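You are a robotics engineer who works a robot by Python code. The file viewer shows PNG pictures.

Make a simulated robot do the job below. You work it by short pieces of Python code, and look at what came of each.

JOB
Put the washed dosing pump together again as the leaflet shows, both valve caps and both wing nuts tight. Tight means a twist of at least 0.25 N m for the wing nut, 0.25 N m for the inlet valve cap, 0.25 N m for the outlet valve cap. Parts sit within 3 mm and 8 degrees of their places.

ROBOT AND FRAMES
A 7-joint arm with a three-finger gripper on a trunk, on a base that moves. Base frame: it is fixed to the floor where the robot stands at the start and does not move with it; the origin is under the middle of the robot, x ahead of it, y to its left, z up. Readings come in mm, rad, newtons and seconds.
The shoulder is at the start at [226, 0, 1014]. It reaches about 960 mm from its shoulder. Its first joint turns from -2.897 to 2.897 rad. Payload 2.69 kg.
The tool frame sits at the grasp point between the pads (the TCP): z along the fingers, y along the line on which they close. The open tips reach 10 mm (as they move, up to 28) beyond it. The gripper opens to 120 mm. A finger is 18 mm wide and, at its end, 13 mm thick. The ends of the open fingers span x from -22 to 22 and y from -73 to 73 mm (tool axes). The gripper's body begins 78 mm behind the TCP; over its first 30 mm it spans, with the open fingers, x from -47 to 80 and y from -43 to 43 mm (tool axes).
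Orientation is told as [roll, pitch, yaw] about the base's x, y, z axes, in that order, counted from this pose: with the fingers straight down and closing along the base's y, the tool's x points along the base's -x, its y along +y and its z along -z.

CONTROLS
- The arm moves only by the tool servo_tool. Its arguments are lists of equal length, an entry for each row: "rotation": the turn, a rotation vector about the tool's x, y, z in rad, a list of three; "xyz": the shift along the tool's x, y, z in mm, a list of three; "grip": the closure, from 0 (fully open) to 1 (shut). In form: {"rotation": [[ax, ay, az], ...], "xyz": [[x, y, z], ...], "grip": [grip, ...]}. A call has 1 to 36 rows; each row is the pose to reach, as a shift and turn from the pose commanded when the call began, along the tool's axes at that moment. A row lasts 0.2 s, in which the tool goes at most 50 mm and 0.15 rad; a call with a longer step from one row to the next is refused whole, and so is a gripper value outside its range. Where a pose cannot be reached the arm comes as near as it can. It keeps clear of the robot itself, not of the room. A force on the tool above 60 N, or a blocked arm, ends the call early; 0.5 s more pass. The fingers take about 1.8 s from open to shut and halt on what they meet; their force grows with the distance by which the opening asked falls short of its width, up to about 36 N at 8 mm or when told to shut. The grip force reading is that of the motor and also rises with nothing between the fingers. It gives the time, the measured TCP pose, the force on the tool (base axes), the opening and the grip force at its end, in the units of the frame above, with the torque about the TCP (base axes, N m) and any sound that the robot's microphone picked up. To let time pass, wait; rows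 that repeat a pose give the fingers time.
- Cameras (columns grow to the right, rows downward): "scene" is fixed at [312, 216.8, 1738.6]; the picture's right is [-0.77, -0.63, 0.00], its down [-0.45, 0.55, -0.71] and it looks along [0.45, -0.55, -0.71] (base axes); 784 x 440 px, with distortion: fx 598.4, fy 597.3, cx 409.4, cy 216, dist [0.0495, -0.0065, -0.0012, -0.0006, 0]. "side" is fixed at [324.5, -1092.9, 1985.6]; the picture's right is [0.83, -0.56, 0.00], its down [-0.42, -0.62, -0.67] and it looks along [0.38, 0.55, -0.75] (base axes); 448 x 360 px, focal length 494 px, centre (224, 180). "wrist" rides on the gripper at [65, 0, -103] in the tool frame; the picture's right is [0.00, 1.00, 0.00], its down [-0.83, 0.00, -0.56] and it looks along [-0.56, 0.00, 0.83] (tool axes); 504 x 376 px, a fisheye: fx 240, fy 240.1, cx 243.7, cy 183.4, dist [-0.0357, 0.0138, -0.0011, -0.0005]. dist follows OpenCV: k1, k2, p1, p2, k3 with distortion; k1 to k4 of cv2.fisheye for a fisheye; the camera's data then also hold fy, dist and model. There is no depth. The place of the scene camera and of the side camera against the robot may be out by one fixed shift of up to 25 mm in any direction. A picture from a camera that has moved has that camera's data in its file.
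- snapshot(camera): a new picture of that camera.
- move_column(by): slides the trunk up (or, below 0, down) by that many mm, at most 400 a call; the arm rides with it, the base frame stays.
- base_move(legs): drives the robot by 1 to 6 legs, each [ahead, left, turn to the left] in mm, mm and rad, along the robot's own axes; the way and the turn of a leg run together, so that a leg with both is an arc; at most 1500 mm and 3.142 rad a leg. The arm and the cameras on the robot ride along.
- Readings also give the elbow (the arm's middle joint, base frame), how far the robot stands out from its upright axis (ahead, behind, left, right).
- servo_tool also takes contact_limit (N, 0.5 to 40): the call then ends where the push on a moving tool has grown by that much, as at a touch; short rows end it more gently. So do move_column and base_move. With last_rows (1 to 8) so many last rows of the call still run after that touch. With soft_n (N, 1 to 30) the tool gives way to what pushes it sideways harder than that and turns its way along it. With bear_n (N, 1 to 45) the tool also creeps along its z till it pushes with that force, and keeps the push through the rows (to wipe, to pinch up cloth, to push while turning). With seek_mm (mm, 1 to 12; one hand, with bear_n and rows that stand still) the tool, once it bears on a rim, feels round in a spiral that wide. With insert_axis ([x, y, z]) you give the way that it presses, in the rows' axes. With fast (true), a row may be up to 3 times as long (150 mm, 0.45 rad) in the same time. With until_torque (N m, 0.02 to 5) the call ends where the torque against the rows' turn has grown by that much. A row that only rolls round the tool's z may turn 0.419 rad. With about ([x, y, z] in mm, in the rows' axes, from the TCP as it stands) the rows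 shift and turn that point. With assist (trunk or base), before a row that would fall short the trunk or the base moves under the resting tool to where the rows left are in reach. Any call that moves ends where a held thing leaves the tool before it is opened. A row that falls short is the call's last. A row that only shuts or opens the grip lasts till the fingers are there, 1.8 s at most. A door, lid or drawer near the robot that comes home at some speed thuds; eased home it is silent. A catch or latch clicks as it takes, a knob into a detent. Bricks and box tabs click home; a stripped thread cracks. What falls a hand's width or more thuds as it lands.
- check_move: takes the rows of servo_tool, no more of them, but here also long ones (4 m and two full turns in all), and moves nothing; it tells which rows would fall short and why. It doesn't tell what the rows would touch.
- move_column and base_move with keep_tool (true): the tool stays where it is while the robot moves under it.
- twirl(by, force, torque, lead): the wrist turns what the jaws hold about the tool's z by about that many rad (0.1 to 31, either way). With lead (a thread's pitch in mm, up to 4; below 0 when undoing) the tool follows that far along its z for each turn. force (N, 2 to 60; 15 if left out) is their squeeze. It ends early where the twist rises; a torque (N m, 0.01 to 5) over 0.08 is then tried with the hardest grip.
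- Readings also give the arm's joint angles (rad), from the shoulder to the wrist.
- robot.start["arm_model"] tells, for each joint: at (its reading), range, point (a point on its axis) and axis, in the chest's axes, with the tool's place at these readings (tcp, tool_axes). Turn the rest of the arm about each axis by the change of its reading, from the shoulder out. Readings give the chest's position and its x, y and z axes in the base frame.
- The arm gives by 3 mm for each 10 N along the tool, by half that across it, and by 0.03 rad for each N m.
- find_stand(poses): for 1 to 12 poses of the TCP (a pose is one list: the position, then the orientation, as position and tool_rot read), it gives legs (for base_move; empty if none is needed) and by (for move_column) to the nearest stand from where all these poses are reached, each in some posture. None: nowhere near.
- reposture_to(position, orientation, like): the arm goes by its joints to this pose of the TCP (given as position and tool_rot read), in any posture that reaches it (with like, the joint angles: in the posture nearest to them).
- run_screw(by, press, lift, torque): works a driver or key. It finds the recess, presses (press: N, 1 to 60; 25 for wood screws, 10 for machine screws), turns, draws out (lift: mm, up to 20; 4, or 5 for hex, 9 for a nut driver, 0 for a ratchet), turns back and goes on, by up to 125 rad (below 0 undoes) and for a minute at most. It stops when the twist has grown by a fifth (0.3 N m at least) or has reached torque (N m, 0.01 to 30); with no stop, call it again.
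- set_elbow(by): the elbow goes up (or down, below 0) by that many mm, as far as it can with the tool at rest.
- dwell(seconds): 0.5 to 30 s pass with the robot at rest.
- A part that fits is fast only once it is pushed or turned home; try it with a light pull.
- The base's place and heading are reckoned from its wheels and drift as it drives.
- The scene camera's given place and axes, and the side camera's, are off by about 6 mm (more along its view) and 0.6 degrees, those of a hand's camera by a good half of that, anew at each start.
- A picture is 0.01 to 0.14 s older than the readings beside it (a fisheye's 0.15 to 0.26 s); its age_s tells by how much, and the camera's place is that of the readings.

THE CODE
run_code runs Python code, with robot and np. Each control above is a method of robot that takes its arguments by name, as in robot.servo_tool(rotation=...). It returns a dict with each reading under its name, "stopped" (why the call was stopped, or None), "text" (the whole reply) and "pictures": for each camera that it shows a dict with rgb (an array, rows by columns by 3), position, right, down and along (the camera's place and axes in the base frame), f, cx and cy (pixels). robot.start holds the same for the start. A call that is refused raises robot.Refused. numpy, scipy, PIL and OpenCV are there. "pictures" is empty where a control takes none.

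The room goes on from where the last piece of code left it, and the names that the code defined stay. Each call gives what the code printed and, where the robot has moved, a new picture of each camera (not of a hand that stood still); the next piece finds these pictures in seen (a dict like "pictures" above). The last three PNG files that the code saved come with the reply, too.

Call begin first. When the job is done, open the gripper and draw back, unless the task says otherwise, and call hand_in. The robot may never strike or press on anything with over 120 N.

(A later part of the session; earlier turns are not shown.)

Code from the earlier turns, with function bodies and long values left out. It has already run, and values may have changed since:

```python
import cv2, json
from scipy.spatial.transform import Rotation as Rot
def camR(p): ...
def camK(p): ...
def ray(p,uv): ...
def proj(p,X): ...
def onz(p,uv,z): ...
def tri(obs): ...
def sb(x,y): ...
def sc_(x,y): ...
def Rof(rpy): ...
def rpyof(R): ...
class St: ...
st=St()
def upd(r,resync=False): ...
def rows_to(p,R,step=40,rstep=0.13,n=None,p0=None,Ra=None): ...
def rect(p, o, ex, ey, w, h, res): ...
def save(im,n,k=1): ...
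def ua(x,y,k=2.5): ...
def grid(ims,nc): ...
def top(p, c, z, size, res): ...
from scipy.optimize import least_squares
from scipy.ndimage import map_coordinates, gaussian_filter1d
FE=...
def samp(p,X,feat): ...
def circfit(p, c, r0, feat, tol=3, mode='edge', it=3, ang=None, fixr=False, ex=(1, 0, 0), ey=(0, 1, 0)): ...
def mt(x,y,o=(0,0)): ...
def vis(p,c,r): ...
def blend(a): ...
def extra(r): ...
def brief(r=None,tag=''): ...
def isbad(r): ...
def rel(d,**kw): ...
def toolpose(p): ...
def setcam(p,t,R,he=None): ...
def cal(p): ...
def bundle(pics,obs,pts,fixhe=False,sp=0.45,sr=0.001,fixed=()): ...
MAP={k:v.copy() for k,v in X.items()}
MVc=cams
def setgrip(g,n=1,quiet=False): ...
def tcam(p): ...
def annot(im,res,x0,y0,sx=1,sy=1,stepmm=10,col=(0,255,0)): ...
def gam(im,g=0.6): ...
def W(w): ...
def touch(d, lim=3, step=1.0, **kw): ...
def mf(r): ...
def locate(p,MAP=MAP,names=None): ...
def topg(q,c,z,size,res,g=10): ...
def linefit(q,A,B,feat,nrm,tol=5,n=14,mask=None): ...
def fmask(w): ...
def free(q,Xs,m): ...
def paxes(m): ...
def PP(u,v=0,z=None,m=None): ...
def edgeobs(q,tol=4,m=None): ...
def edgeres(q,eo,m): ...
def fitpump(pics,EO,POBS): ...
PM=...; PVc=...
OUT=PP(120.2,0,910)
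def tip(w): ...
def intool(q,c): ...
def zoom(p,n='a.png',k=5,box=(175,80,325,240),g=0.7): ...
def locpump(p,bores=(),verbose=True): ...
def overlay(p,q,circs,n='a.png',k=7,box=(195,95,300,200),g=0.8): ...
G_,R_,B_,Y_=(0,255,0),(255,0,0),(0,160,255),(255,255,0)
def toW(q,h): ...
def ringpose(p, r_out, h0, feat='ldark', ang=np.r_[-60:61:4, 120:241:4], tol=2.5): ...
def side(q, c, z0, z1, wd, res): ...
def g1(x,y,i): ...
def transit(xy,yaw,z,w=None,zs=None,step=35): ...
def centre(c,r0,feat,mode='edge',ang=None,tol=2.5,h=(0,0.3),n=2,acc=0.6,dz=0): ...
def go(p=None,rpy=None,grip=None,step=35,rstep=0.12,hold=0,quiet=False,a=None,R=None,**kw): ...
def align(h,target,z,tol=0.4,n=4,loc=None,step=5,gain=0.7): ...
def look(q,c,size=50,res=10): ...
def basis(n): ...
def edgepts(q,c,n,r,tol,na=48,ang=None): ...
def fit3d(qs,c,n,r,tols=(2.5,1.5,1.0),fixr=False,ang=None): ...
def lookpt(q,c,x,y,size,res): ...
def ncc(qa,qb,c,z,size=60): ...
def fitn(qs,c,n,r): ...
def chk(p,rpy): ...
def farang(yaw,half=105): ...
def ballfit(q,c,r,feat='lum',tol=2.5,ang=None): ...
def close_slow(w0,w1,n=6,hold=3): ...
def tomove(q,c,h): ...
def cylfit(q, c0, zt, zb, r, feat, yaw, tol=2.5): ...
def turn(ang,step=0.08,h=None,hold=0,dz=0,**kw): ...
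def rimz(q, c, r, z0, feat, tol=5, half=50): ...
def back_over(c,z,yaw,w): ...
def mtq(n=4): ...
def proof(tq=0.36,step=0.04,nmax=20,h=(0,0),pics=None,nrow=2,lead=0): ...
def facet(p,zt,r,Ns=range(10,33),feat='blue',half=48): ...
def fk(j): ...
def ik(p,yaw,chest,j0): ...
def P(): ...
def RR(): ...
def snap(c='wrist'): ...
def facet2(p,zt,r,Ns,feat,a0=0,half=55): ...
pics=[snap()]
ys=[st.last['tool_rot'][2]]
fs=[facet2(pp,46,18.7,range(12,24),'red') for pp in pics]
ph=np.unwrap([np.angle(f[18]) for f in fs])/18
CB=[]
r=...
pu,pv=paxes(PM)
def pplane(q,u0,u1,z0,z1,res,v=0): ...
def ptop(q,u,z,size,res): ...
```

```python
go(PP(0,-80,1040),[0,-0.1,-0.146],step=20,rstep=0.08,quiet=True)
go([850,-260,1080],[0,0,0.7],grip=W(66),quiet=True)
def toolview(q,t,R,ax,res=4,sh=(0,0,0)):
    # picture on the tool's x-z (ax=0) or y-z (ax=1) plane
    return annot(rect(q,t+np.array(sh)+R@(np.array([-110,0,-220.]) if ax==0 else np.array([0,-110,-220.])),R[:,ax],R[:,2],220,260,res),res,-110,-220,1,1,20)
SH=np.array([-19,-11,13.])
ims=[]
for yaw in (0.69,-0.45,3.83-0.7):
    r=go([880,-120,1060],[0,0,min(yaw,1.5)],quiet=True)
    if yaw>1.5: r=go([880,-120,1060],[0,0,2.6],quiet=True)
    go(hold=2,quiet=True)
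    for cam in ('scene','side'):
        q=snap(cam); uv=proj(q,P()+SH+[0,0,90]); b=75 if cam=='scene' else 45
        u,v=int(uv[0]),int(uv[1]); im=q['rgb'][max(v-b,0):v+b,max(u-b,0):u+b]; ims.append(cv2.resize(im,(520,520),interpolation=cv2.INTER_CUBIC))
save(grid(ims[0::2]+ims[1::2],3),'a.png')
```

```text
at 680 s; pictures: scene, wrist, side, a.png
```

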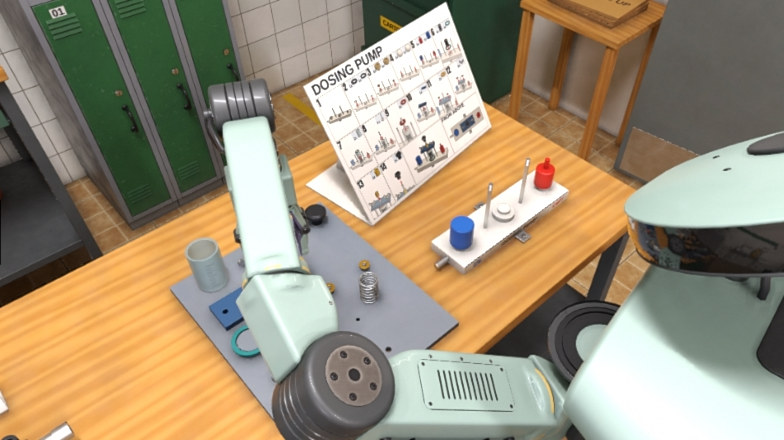

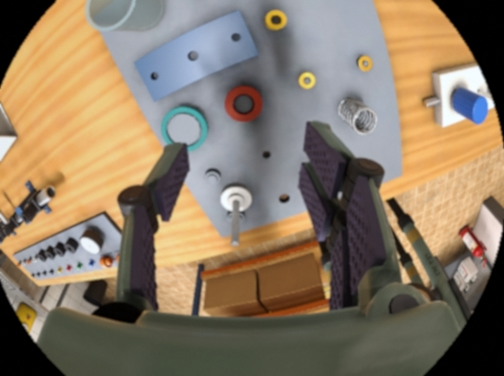

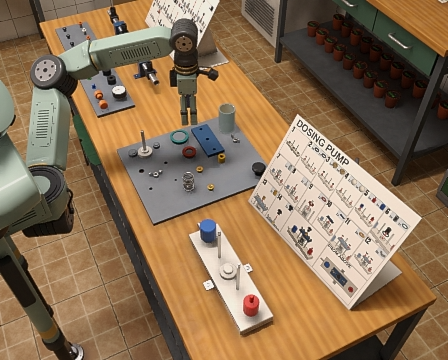

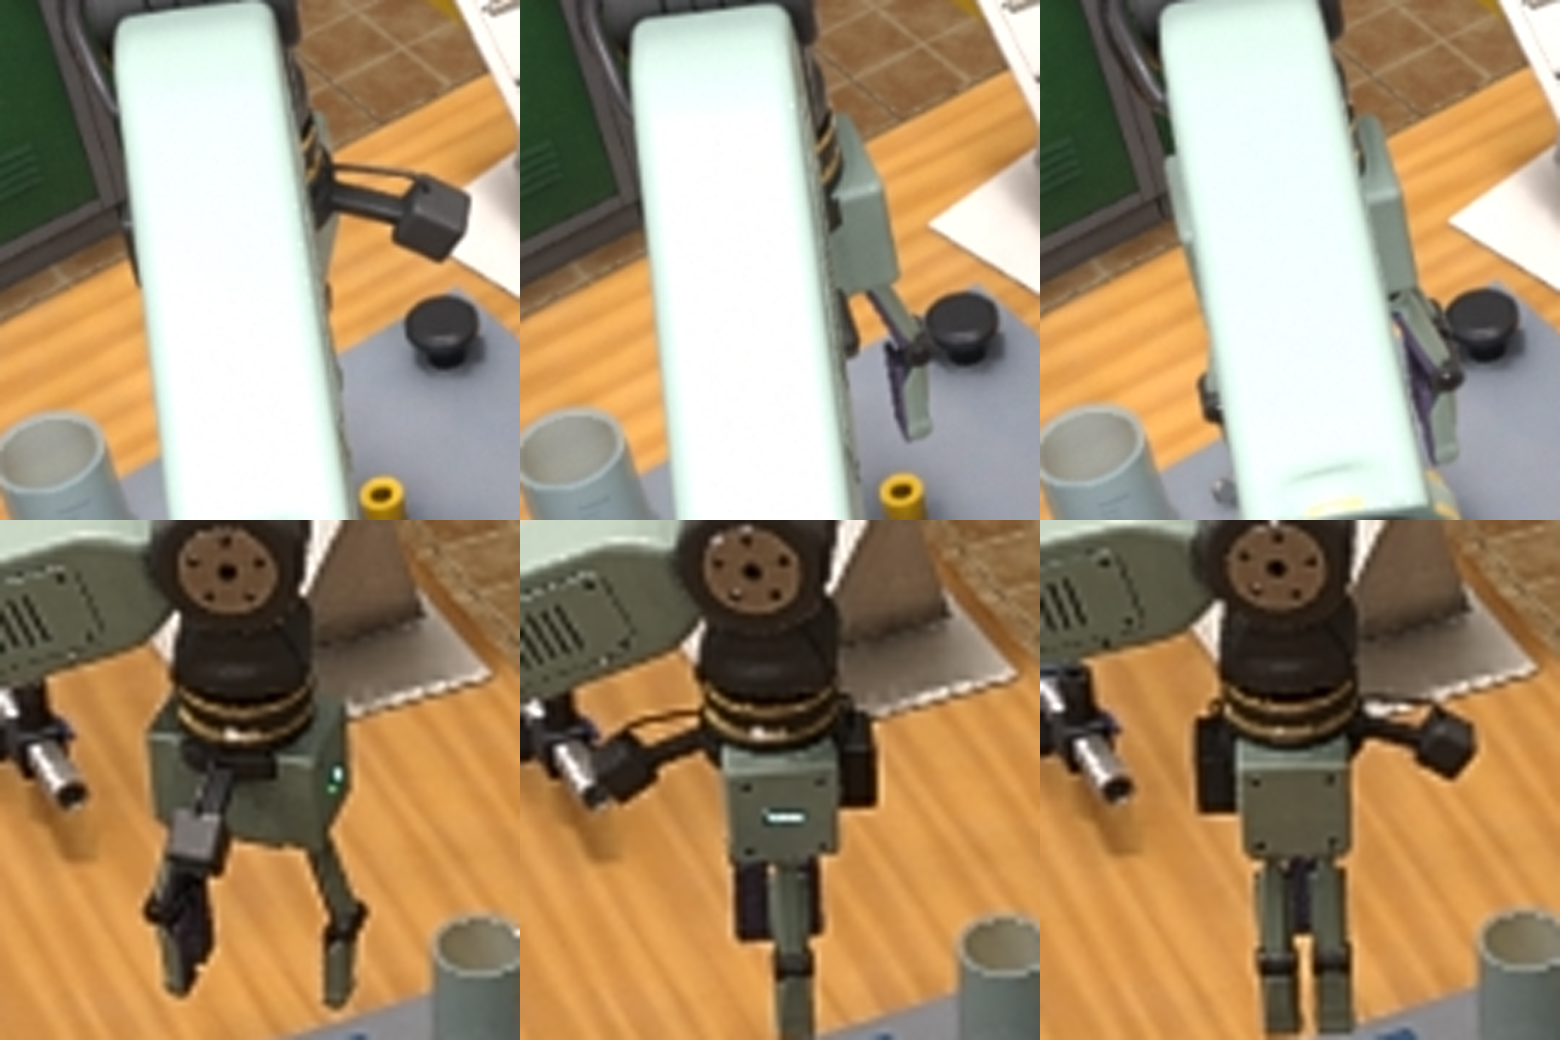

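```python
go([880,-100,1030],[0,0,1.4],quiet=True)
c=MAP['green'].copy()
go([c[0]-60,c[1]-40,1010],[0,0,0.3],grip=W(76),hold=2,quiet=True); qa=cal(snap())
transit(c,0.3,940,zs=1000)
p=snap(); q=cal(p)
for z in (882,884): 
    for qq in (qa,q,MVc[5],MVc[6]): print(z,circfit(qq,[c[0],c[1],z],31,'green',ang=None,tol=2.5)[:2],circfit(qq,[c[0],c[1],z],23.5,'green',mode='inner',tol=2.5)[:2])
save(np.hstack([side(qa,c,855,915,90,8),topg(q,c,883,90,5.33)]),'a.png')
```

```text
t 687.5 pos [886.7, -32.5, 940.8] rot [0.003, -0.003, 0.303] F [1.0, 0.3, 0.6] T [0.04, -0.01, 0.02] w 75.9 gf 0.1 j [-1.22, 1.79, 1.37, 1.65, 1.33, 1.75, 2.37] mean force: [0.22, -0.01, -0.43]
882 (array([888.2 , -35.45, 882.  ]), np.float64(30.611696824353565)) (array([888.43, -35.27, 882.  ]), np.float64(23.15902585369705))
882 (array([886.78, -36.44, 882.  ]), np.float64(30.99934498404712)) (array([886.69, -36.35, 882.  ]), np.float64(23.33072030483459))
882 (array([886.88, -31.72, 882.  ]), np.float64(30.881096322257363)) (array([887.12, -31.37, 882.  ]), np.float64(23.1282590366035))
882 (array([887.4 , -31.61, 882.  ]), np.float64(30.84988199534184)) (array([887.39, -31.33, 882.  ]), np.float64(23.177084785312058))
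884 (array([887.14, -35.96, 884.  ]), np.float64(30.337631218123384)) (array([887.38, -35.77, 884.  ]), np.float64(22.951730990097506))
884 (array([886.03, -36.67, 884.  ]), np.float64(30.60733365784027)) (array([885.93, -36.57, 884.  ]), np.float64(23.03497669521685))
884 (array([886.17, -33.49, 884.  ]), np.float64(30.62406342109615)) (array([886.4 , -33.15, 884.  ]), np.float64(22.93036345471667))
884 (array([886.93, -33.37, 884.  ]), np.float64(30.573963619894965)) (array([886.88, -33.08, 884.  ]), np.float64(22.98127778622429))
Traceback (most recent call last):
  File "code83", line 9, in <module>
    save(np.hstack([side(qa,c,855,915,90,8),topg(q,c,883,90,5.33)]),'a.png')
         ~~~~~~~~~^^^^^^^^^^^^^^^^^^^^^^^^^^^^^^^^^^^^^^^^^^^^^^^^^
ValueError: all the input array dimensions except for the concatenation axis must match exactly, but along dimension 0, the array at index 0 has size 480 and the array at index 1 has size 479
at 687 s; pictures: scene, wrist, side
```

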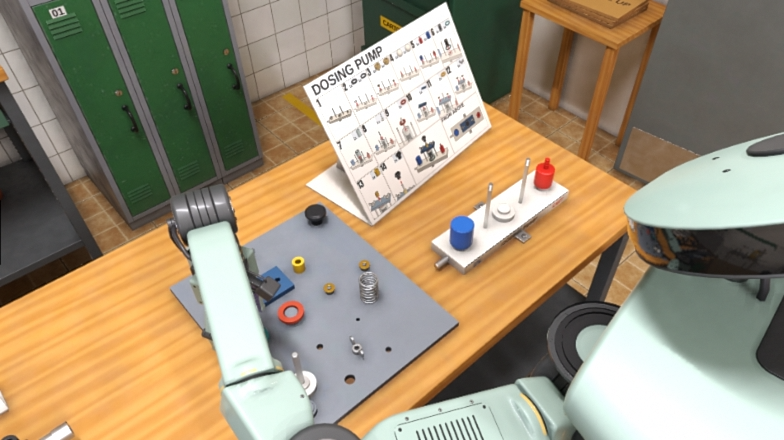

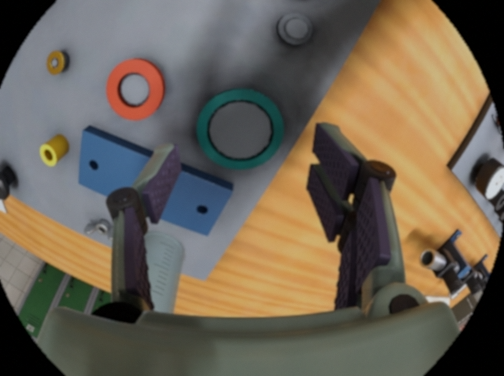

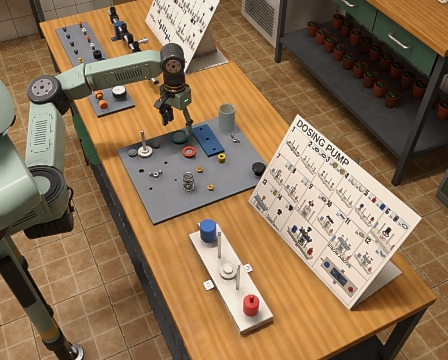

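```python
def hs(ims):
    H=max(i.shape[0] for i in ims); return np.hstack([np.pad(i,((0,H-i.shape[0]),(0,0),(0,0))) for i in ims])
def tricirc(qs,c,r,feat,mode='edge',tol=2.5,it=3):
    c=np.array(c,float)
    for _ in range(it):
        fits=[circfit(qq,c,r,feat,mode=mode,tol=tol) for qq in qs]
        c,e=tri([(qq,proj(qq,f[0])) for qq,f in zip(qs,fits)])
    return c,np.round([f[1] for f in fits],2),e
print(tricirc([qa,q,MVc[4],MVc[5],MVc[6]],[886,-36,886],30.3,'green'))
print(tricirc([qa,q,MVc[4],MVc[5],MVc[6]],[886,-36,886],22.8,'green','inner'))
c=np.array([885.5,-36.7,886.])
go([c[0]-75,c[1]-55,935],[0,-0.3,0.55],step=15,rstep=0.06,hold=2,quiet=True); qb=cal(snap())
save(hs([gam(side(qb,c,850,910,90,8)),gam(side(qb,MAP['red'],850,910,70,8))]),'a.png')
print(qb['position'])
```

```text
(array([885.1, -36.9, 888. ]), array([29.8 , 29.83, 30.05, 30.1 , 30.04]), [0.1, 0.8, 0.4, 0.2, 0.6])
(array([885.07, -36.83, 888.33]), array([22.51, 22.4 , 22.68, 22.51, 22.57]), [0.0, 1.1, 0.4, 0.2, 0.5])
[ 734.61 -138.87 1010.38]
at 689 s; pictures: scene, wrist, side, a.png
```

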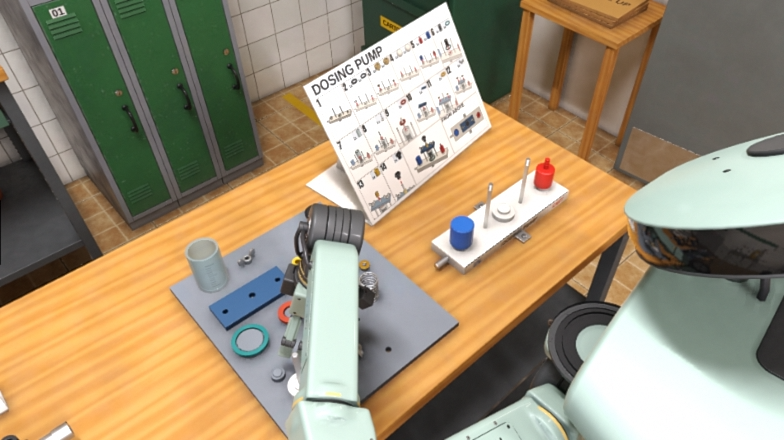

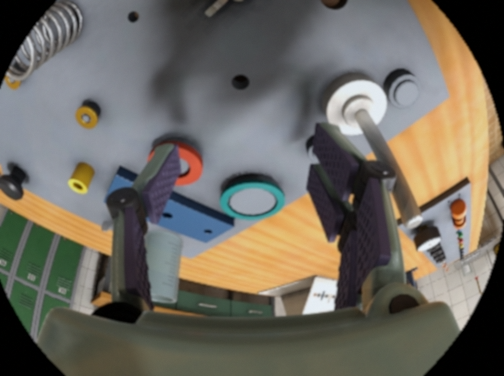

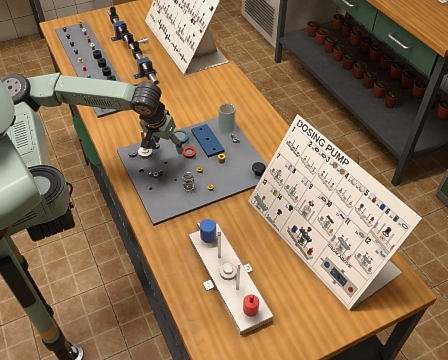

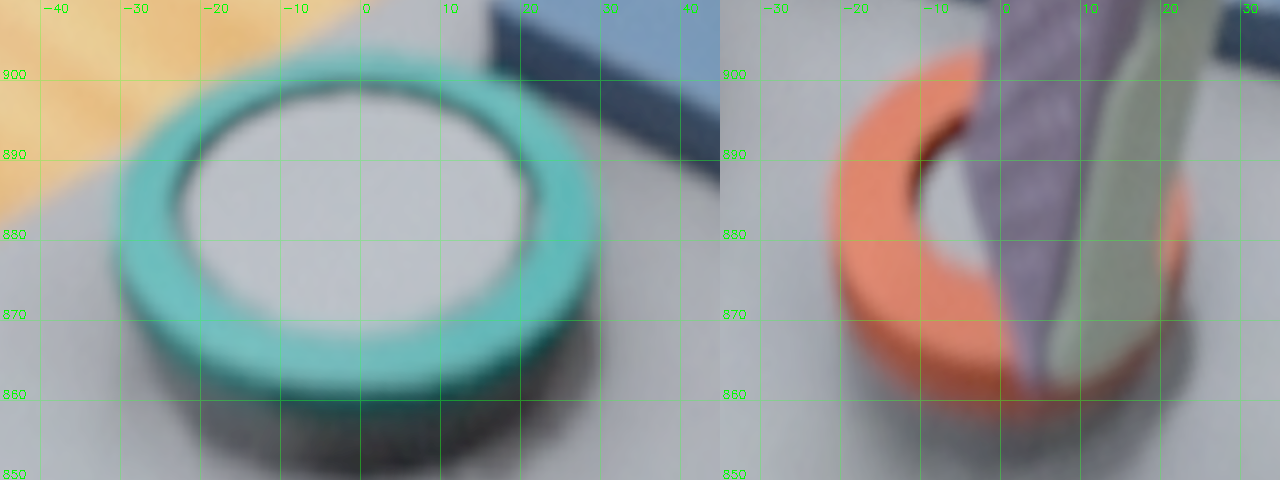

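```python
go([c[0]-40,c[1]-30,965],[0,-0.1,0.4],step=15,rstep=0.06,quiet=True)
go([c[0],c[1],935],[0,0,0.3],grip=W(69),step=15,rstep=0.06,hold=2,quiet=True)
c=np.array([885.1,-36.9,886.5])
p,q,c=centre(c,30,'green',n=1)
r=touch([0,0,908.5-q['t'][2]],lim=2.5,step=2.5); assert not r['stopped']
p,q,c=centre(c,30,'green',n=1,acc=0.9)
print(circfit(q,c,22.6,'green',mode='inner'))
r=setgrip(W(56.5),4)
p1=snap()
r=rel([0,0,15],step=2,hold=2)
p=snap()
for pp in (p1,p): print(circfit(tcam(pp),intool(q,c),30,'green',tol=2,ang=np.r_[-60:61:4,120:241:4]))
save(np.hstack([zoom(p1,None),zoom(p,None)]),'a.png',5)
```

```text
part [885.19 -36.27 886.5 ] 29.88 0.1 in tool [-0.03  1.31 47.68]
  part [885.02 -35.57 886.5 ] 29.92 0.1 in tool [-0.03  0.27 48.23]
 t 695.3 pos [884.7, -35.2, 908.5] rot [0.002, 0.001, 0.298] F [-0.2, -0.3, 0.2] T [-0.02, 0.01, -0.01] w 69.0 gf 0.0 j [-1.23, 1.76, 1.42, 1.69, 1.36, 1.7, 2.35]
  part [884.09 -36.4  886.5 ] 29.58 0.18 in tool [ 1.83 -0.27 21.43]
  part [885.48 -35.37 886.5 ] 29.97 0.19 in tool [-1.31  0.49 21.1 ]
(array([885.51, -35.24, 886.5 ]), np.float64(22.52948899296491), 0.11287420708083395)
 t 697.2 pos [883.9, -36.0, 907.6] rot [0.002, 0.001, 0.298] F [0.8, 0.8, -0.3] T [-0.02, 0.01, 0.0] w 58.8 gf 8.8 j [-1.23, 1.76, 1.42, 1.7, 1.36, 1.7, 2.35] mean force: [-0.15, 0.21, 0.13]
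 t 699.3 pos [883.8, -37.5, 924.2] rot [0.002, 0.001, 0.298] F [0.7, -0.4, 0.1] T [-0.02, 0.02, 0.0] w 58.8 gf 9.0 j [-1.23, 1.78, 1.4, 1.69, 1.34, 1.72, 2.35] mean force: [-0.21, 0.09, -0.13]
(array([-1.37,  0.84, 21.1 ]), np.float64(30.086379668122255), 0.1045951367956981)
(array([-1.33,  0.82, 21.1 ]), np.float64(30.09042392842814), 0.21300386691896023)
at 699 s; pictures: scene, wrist, side, a.png
```

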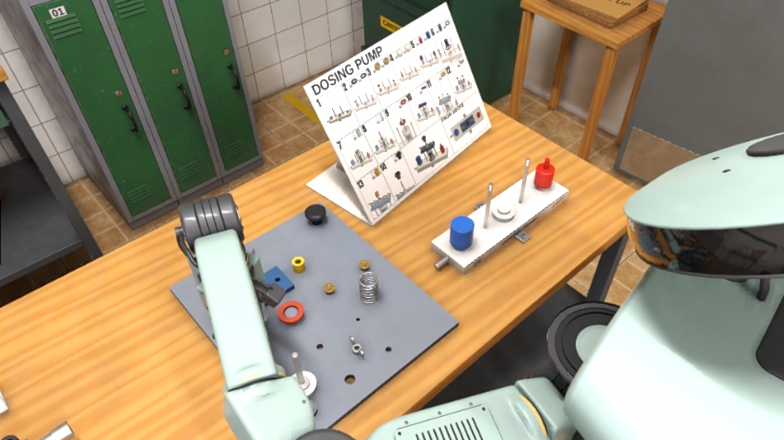

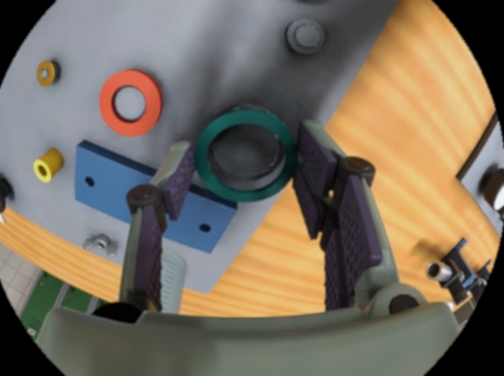

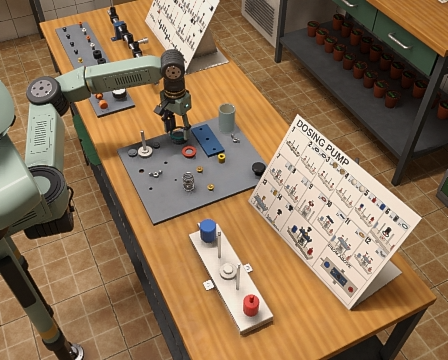

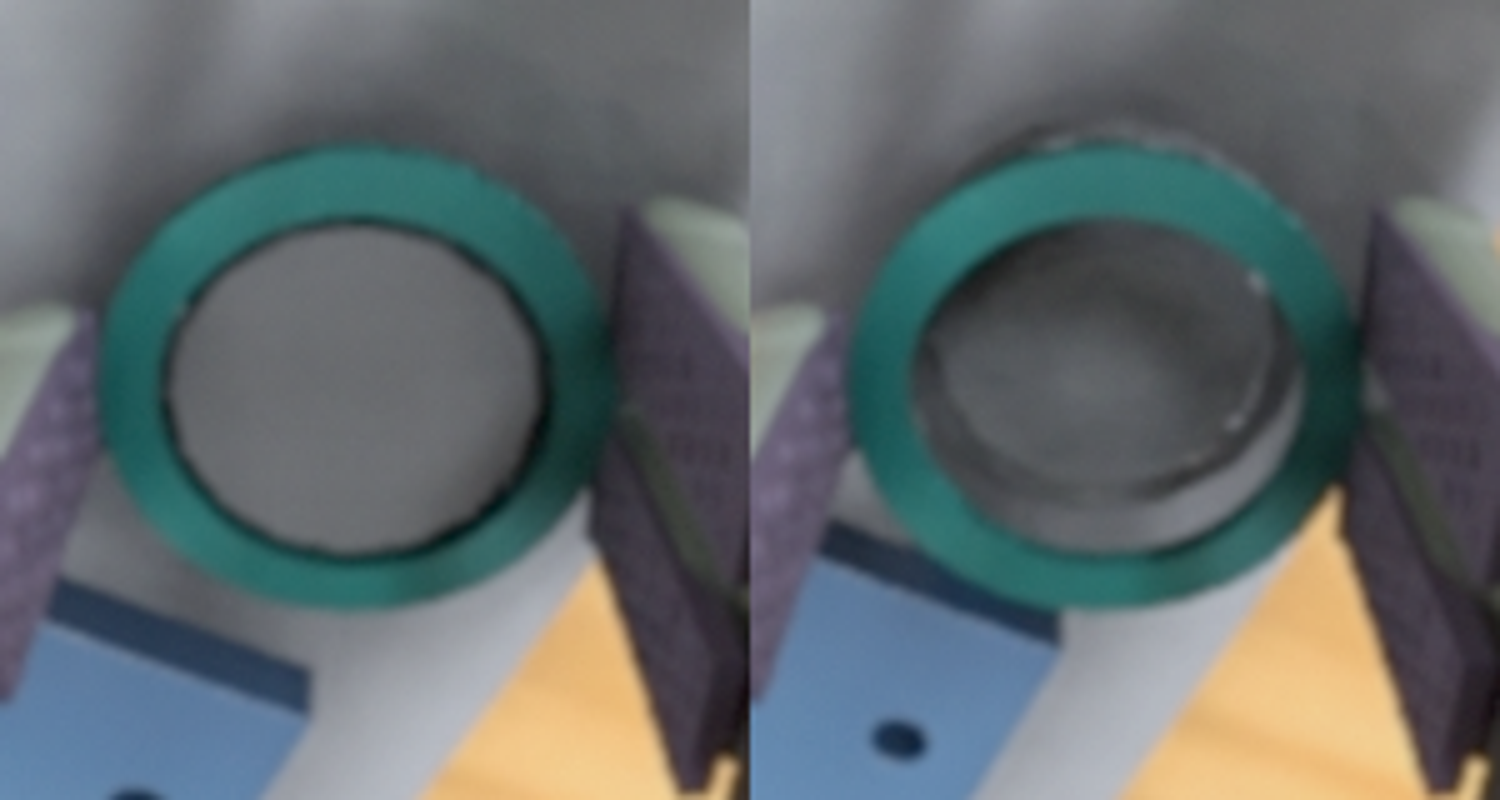

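```python
FE['chroma']=lambda i:(i.max(-1)-i.min(-1))/(i.max(-1)+1)
def edgeobs(q,tol=4,m=None):
    m=m or PM; a,b=paxes(m); c=PP(0,m=m); mk=fmask(q['w']); out=[]
    for j,(n,h,t,ext) in enumerate(((b,m['Wd'],a,m['L']),(-b,m['Wd'],a,m['L']),(a,m['L'],b,m['Wd']),(-a,m['L'],b,m['Wd']))):
        if (q['position']-c)@n>h-4: continue
        ss=np.arange(-ext+6,ext-5,4.0); ss=ss[abs(ss)>(24 if j<2 else (14 if j==3 else -1))]
        base=c+n*h+ss[:,None]*t; ok=free(q,base+3*n,mk)&free(q,base-3*n,mk); base=base[ok]
        if len(base)<2: continue
        rs=np.arange(-tol-3,tol+3.01,0.1); Xs=base[:,None,:]+rs[None,:,None]*n
        v=samp(q,Xs,'white'); ch=samp(q,Xs,'chroma'); g=-gaussian_filter1d(v,5,axis=1,order=1,mode='nearest'); i=g[:,30:-30].argmax(1)+30
        for k in range(len(base)):
            if 30<i[k]<len(rs)-31 and v[k,i[k]-28]>25 and v[k,i[k]+28]<0 and ch[k,i[k]-28]<0.17 and ch[k,i[k]+28]>0.35: out.append((j,proj(q,Xs[k,i[k]])))
    return out
CEN=PP(0); BOSS=PP(0,0,894)
go([884,-37,1030],step=25,quiet=True)
go([780,-400,1060],[0,0,0.87],step=30,quiet=True)
transit(CEN,0.87,1030,zs=1060,step=30)
r=touch([0,0,-95],lim=3,step=5); assert not r['stopped']
h=[-1.35,0.8,22.5]
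p,q=align(h,BOSS,928,n=3)
q=locpump(p)
overlay(p,q,[(BOSS,22,R_),(PP(0,0,901),11.7,R_)],box=(175,80,325,230),k=6)
```

```text
t 706.3 pos [723.5, -542.8, 1031.8] rot [-0.003, 0.002, 0.865] F [0.3, -0.6, -0.2] T [0.02, -0.04, 0.04] w 58.8 gf 8.5 j [-0.19, 2.02, 1.28, 1.74, 1.07, 1.75, 0.62] mean force: [-0.31, 0.18, -0.47]
 t 710.7 pos [726.6, -543.5, 935.1] rot [-0.001, 0.002, 0.865] F [-0.3, 0.1, 0.1] T [0.01, 0.02, -0.02] w 58.8 gf 8.3 j [-0.21, 1.91, 1.41, 1.88, 1.2, 1.61, 0.57]
  align err [-0.31 -0.74 -9.85] t [ 725.78 -544.17  937.85] tilt [0. 2.]
  align err [-0.64 -0.79  1.62] t [ 726.1  -544.1   926.38] tilt [-1.  2.]
  align err [0.3  0.47 0.12] t [ 725.14 -545.33  927.88] tilt [-2.  3.]
  align err [0.31 0.47 0.18] t [ 725.13 -545.33  927.82] tilt [-2.  3.]
locpump: edges [53 13  0  0] bores 0 dev [-0.56  0.07  0.55 -0.15  0.05  0.54] res 0.09 t [ 725.13 -545.33  927.82]
at 713 s; pictures: scene, wrist, side, a.png
```

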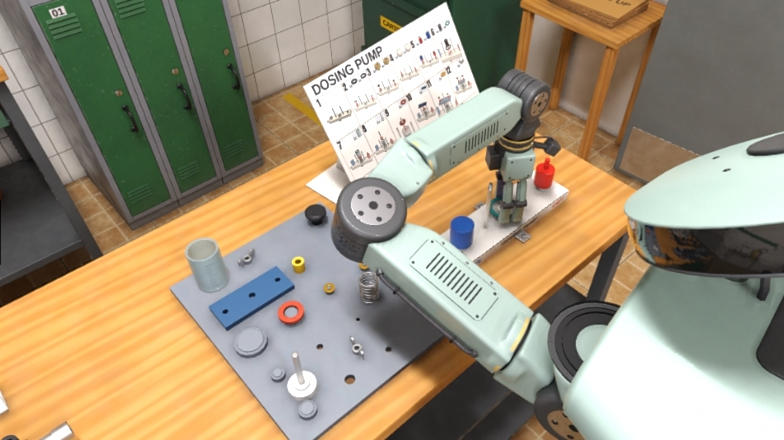

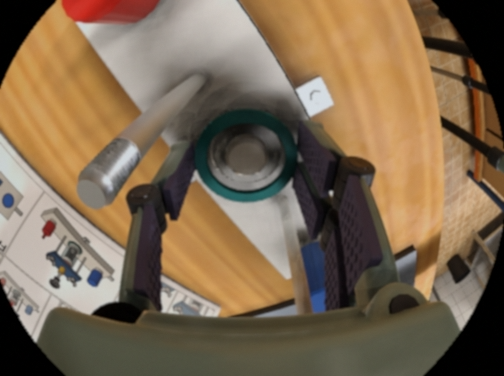

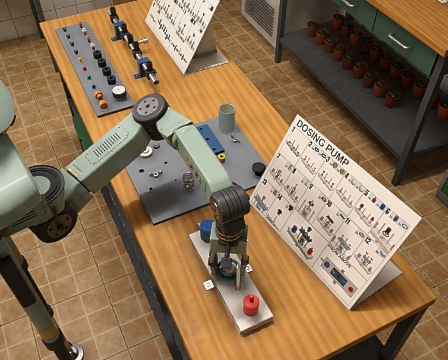

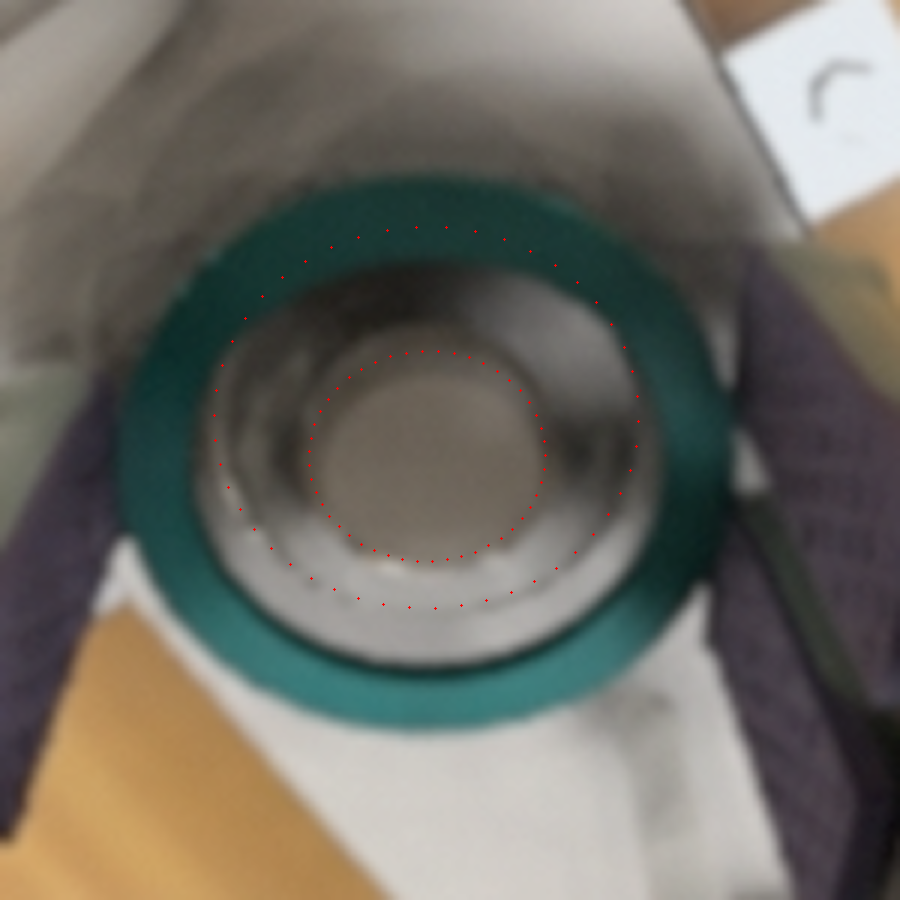

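```python
RODS=[PP(-52.5,0,1000),PP(52.5,0,1000)]
st.rodz=(915,982)
def rodobs(q,tol=2.0):
    mk=fmask(q['w']); out=[]
    for k,c in enumerate(RODS):
        d=c[:2]-q['position'][:2]; D=np.linalg.norm(d)
        if D<15: continue
        n=np.array([d[1],-d[0],0])/D; zs=np.arange(st.rodz[0],st.rodz[1],3.); base=np.c_[np.tile(c[:2],(len(zs),1)),zs]
        ok=free(q,base+7*n,mk)&free(q,base-7*n,mk); base=base[ok]
        if len(base)<3: continue
        rs=np.arange(-8,8.01,0.1); Xs=base[:,None,:]+rs[None,:,None]*n; uv=proj(q,Xs.reshape(-1,3)); g=0
        for ch in range(3):
            v=map_coordinates(q['rgb'][...,ch].astype(float),[uv[:,1],uv[:,0]],order=3,mode='nearest').reshape(Xs.shape[:2]); g=g+gaussian_filter1d(v,3,axis=1,order=1,mode='nearest')**2
        g=np.sqrt(g); L=(rs>-4-tol)&(rs<-4+tol); Rr=(rs>4-tol)&(rs<4+tol)
        a=rs[L][g[:,L].argmax(1)]; b=rs[Rr][g[:,Rr].argmax(1)]
        for i in range(len(base)):
            if abs(b[i]-a[i]-8.05)<0.55 and min(g[i,L].max(),g[i,Rr].max())>0.5: out.append((k,proj(q,base[i]+n*(a[i]+b[i])/2)))
    return out
def rodres(q,ro):
    if not ro: return np.zeros(0)
    d=np.atleast_2d(ray(q,np.array([u for _,u in ro]))); n=np.c_[d[:,1],-d[:,0]]; n/=np.linalg.norm(n,axis=1)[:,None]
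    return ((np.array([RODS[k][:2] for k,_ in ro])-q['position'][:2])*n).sum(1)
def locpump(p,bores=(),verbose=True,rods=True):
    t,R=toolpose(p); q=setcam(p,t,R)
    for it in range(2):
        eo=edgeobs(q,4 if it==0 else 2); ro=rodobs(q,2.5 if it==0 else 1.2) if rods else []
        def un(d): return setcam(p,t+d[:3],Rot.from_rotvec(d[3:]/1000).as_matrix()@R)
        def f(d):
            c=un(d); return np.concatenate([d[:3]/0.8,d[3:5]/1.5,d[5:]/3,edgeres(c,eo,PM)/0.7,rodres(c,ro)/0.5])
        so=least_squares(f,np.zeros(6),loss='soft_l1'); q=un(so.x)
    if verbose: print('locpump: edges',np.bincount([e[0] for e in eo],minlength=4) if eo else 0,'rods',np.bincount([e[0] for e in ro],minlength=2) if ro else 0,'dev',so.x,'res',np.median(abs(edgeres(q,eo,PM))).round(2) if eo else None,np.median(abs(rodres(q,ro))).round(2) if ro else None,'t',q['t'])
    return q
for qq in CB+PVc[:8]:
    ro=rodobs(qq); rr=rodres(qq,ro); print([ (k,int((np.array([o[0] for o in ro])==k).sum()),np.median(rr[np.array([o[0] for o in ro])==k]).round(2)) for k in (0,1) if any(o[0]==k for o in ro)])
q=locpump(p); print(toW(q,h)-BOSS)
```

```text
[(0, 21, np.float64(0.45)), (1, 6, np.float64(-0.57))]
[(0, 20, np.float64(-0.2)), (1, 9, np.float64(0.3))]
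[(0, 17, np.float64(-0.1)), (1, 13, np.float64(0.15))]
[(0, 13, np.float64(0.05)), (1, 13, np.float64(-0.0))]
[(1, 12, np.float64(0.1))]
[(1, 11, np.float64(0.3))]
[(0, 11, np.float64(-0.25)), (1, 12, np.float64(0.45))]
[(0, 12, np.float64(-0.15)), (1, 14, np.float64(0.35))]
[(0, 15, np.float64(-0.55)), (1, 19, np.float64(-0.2))]
[(0, 16, np.float64(-0.3)), (1, 19, np.float64(-0.6))]
[(0, 4, np.float64(-0.05)), (1, 13, np.float64(0.85))]
[(0, 12, np.float64(0.5))]
locpump: edges [53 13  0  0] rods [ 0 13] dev [-0.56 -0.08  0.52 -0.09  0.05  0.47] res 0.05 0.05 t [ 725.13 -545.48  927.79]
[-0.31 -0.62 11.28]
at 713 s; pictures: none, as the robot has not moved
```

```python
p,q=align(h,BOSS,920.5,n=4,tol=0.35,step=3)
r=touch([0,0,-13],lim=2,step=0.5)
p=snap(); q=locpump(p); print(toW(q,h)-BOSS)
print(circfit(tcam(p),[-1.35,0.8,21.1],30,'green',tol=2,ang=np.r_[-60:61:4,120:241:4]))
overlay(p,q,[(BOSS,22,R_),(PP(0,0,887),30,R_)],box=(175,80,325,230),k=6)
```

```text
align err [ 0.34  0.6  -7.38] t [ 725.1  -545.47  927.88] tilt [-2.  2.]
  align err [-0.18 -0.01  0.07] t [ 725.64 -544.88  920.43] tilt [-0.  2.]
 t 716.3 pos [723.6, -543.5, 917.9] rot [-0.001, 0.002, 0.865] F [-1.3, 1.0, -0.4] T [0.03, 0.01, 0.0] w 58.8 gf 8.3 j [-0.21, 1.89, 1.44, 1.9, 1.23, 1.58, 0.56] stopped in row 8: the force on the tool changed by as much as was asked; the commanded pose now lies on the row's line, as far along as the tool got
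locpump: edges [52 12  0  0] rods [ 0 11] dev [ 0.15 -0.05 -0.19 -0.    0.01  0.98] res 0.09 0.03 t [ 725.25 -544.88  917.44]
[-0.21  0.02  0.94]
(array([-0.13,  1.27, 21.1 ]), np.float64(28.114022959973344), 0.3523161230181824)
at 716 s; pictures: scene, wrist, side, a.png
```

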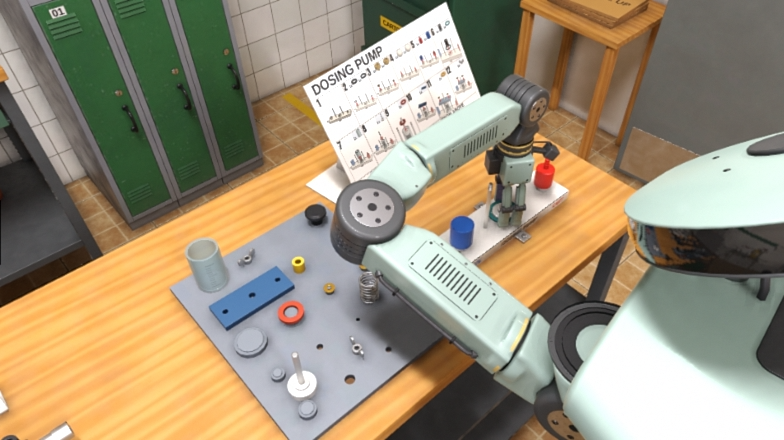

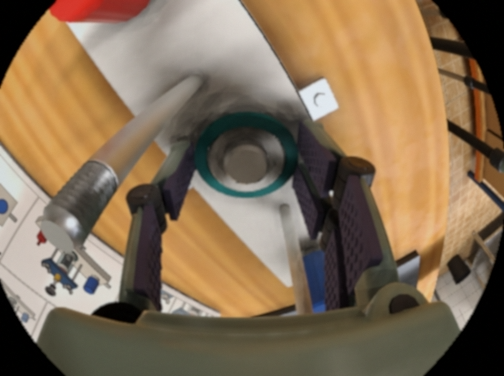

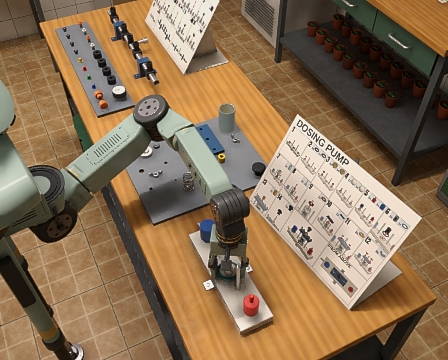

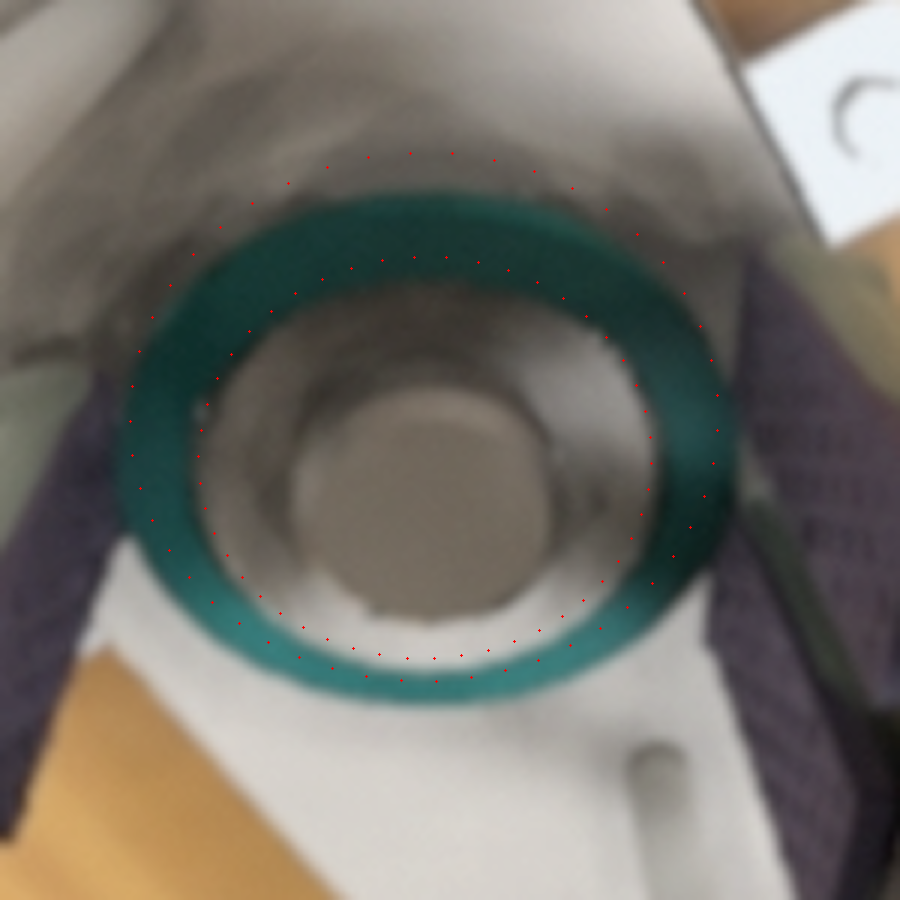

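```python
pt=p; qt=q
r=rel([0,0,9],step=2,hold=2)
p=snap(); q=locpump(p); tq=tcam(p)
def fit3f(q,c,n,r,feat,ang,mode='edge',tols=(3,1.5,1)):
    c=np.array(c,float); n=np.array(n,float)/np.linalg.norm(n); a=np.radians(ang)
    for tol in tols:
        ex,ey,n=basis(n); ex=ex*np.sign(ex[0]); u=np.cos(a)[:,None]*ex+np.sin(a)[:,None]*ey; rs=r+np.arange(-tol-1,tol+1.01,0.05); Xs=c+u[:,None,:]*rs[None,:,None]
        g=gaussian_filter1d(samp(q,Xs,feat),8,axis=1,order=1,mode='nearest')*(-1 if mode=='edge' else 1); i=g[:,20:-20].argmax(1)+20
        d=Xs[np.arange(len(a)),i]-q['position']
        def un(x):
            m=n+x[3]*ex+x[4]*ey; return c+x[:3],m/np.linalg.norm(m)
        def f(x):
            cc,m=un(x); return np.r_[np.linalg.norm(q['position']+d*(((cc-q['position'])@m)/(d@m))[:,None]-cc,axis=1)-r,x[:3]*0.02]
        so=least_squares(f,np.zeros(5),loss='cauchy',f_scale=0.2); c,n=un(so.x)
    return c,n,np.median(abs(so.fun))
for pp in (pt,p):
    print(fit3f(tcam(pp),[-1.3,0.8,22],[-0.19,0,-1],30,'green',np.arange(0,360,5)),fit3f(tcam(pp),[-1.3,0.8,22],[-0.19,0,-1],22.6,'green',np.arange(0,360,5),'inner'))
print(intool(q,BOSS),intool(qt,BOSS))
save(hs([overlay(p,q,[(BOSS,22,R_),(PP(0,0,901),11.7,R_)],None,box=(185,95,310,210),k=6,g=0.6),overlay(pt,qt,[(BOSS,22,R_),(PP(0,0,901),11.7,R_)],None,box=(185,95,310,210),k=6,g=0.6)]),'a.png')
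```

```text
t 717.7 pos [724.3, -543.6, 925.5] rot [-0.003, 0.002, 0.865] F [-0.5, 0.4, 0.3] T [0.05, -0.01, 0.01] w 58.8 gf 8.2 j [-0.21, 1.9, 1.43, 1.9, 1.22, 1.6, 0.56] mean force: [-0.09, 0.2, 0.22]
locpump: edges [53 12  0  0] rods [ 0 12] dev [-0.58 -0.26  0.75 -0.2   0.04  0.9 ] res 0.1 0.05 t [ 724.86 -544.6   925.93]
(array([-1.51,  0.84, 22.07]), array([-0.12, -0.01, -0.99]), np.float64(0.13879517755969317)) (array([-1.82,  0.93, 19.8 ]), array([-0.1 ,  0.  , -0.99]), np.float64(0.1696536104755033))
(array([-1.58,  0.87, 22.28]), array([-0.12, -0.01, -0.99]), np.float64(0.17409833222581028)) (array([-1.48,  0.88, 20.43]), array([-0.16,  0.01, -0.99]), np.float64(0.1963228523963707))
[-1.54  0.2  31.92] [-1.48  0.63 23.44]
at 718 s; pictures: scene, wrist, side, a.png
```

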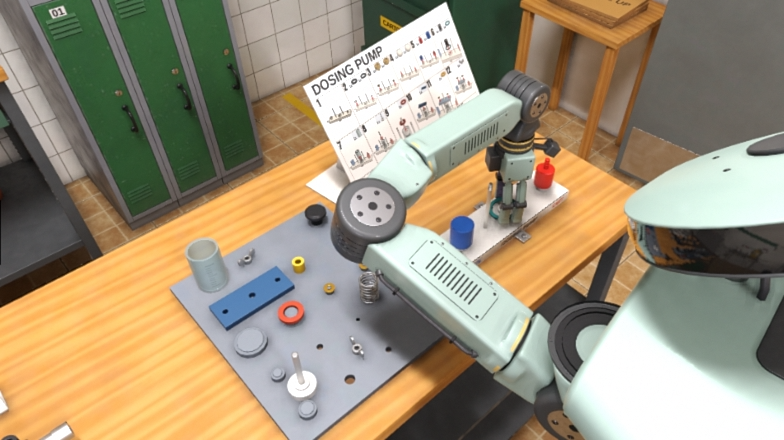

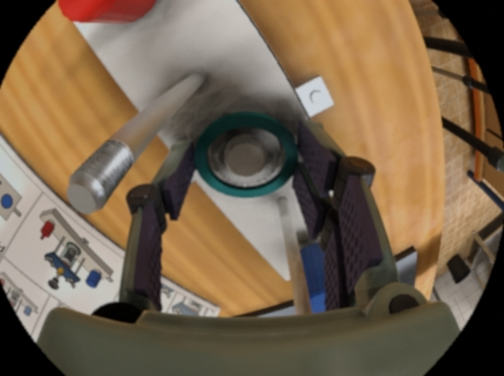

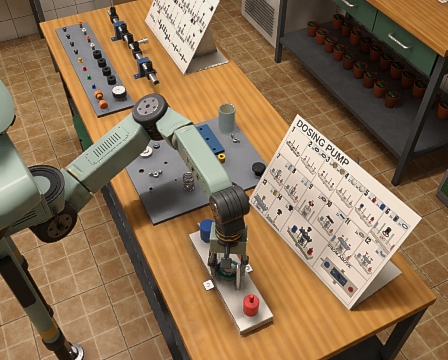

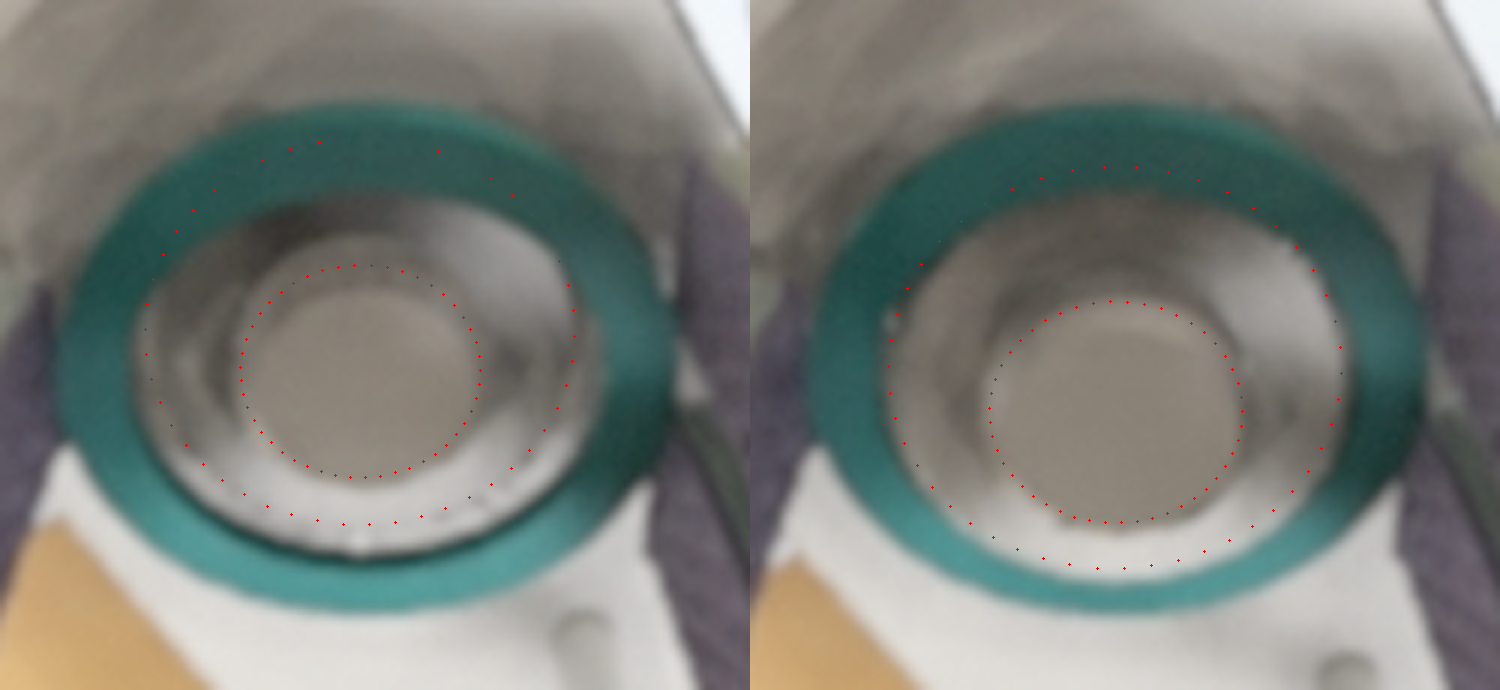

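```python
BOSS=PP(0,0,896)
def rot_about(rv,h,step=0.03,**kw):
    R=st.cR@Rot.from_rotvec(rv).as_matrix(); pt_=st.cp+st.cR@np.array(h,float)
    return go(pt_-R@np.array(h,float),R=R,rstep=step,step=3,a=0,**kw)
h=[-1.5,0.85,22.5]
rot_about([0,-0.07,0],h,hold=1,quiet=True)
xt=st.cR[:,0].copy(); xt[2]=0; xt/=np.linalg.norm(xt)
p,q=align(h,BOSS-1.3*xt,923,n=3,tol=0.4,step=2)
print(q['Rt']@np.array([-0.14,0,-0.99]),toW(q,h))
r=touch([0,0,896.8-toW(q,h)[2]],lim=1.8,step=0.5)
p=snap(); q=locpump(p); print('off',(toW(q,h)-BOSS)@xt,(toW(q,h)-BOSS)@st.cR[:,1],toW(q,h)[2])
print(fit3f(tcam(p),[-1.3,0.8,22],[-0.12,0,-1],30,'green',np.arange(0,360,5)))
overlay(p,q,[(BOSS,22,R_)],box=(185,95,310,210),k=6,g=0.6)
```

```text
align err [ 1.41  1.04 -3.26] t [ 723.79 -546.22  926.26] tilt [ -4. -67.]
  align err [-0.8   0.08 -0.54] t [ 725.98 -545.28  923.54] tilt [ -4. -68.]
  align err [-1.22 -0.27 -0.41] t [ 726.43 -544.9   923.41] tilt [ -4. -66.]
  align err [ 0.24 -0.5  -0.37] t [ 724.98 -544.67  923.37] tilt [ -3. -65.]
[0.05 0.06 1.  ] [ 726.31 -541.9   901.02]
 t 723.0 pos [725.3, -543.9, 919.9] rot [-0.005, -0.064, 0.868] F [0.4, 0.2, 1.8] T [-0.07, -0.01, 0.01] w 58.8 gf 8.1 j [-0.17, 1.92, 1.46, 1.9, 1.24, 1.61, 0.53]
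locpump: edges [53 11  0  0] rods [ 0 11] dev [-1.04 -0.34  0.1  -0.01  0.1   0.29] res 0.02 0.05 t [ 724.41 -545.4   919.48]
off -0.5978284384307555 0.42815149407461633 897.1266303171723
(array([-1.68,  0.87, 22.24]), array([-0.14, -0.01, -0.99]), np.float64(0.1509011254947623))
at 723 s; pictures: scene, wrist, side, a.png
```

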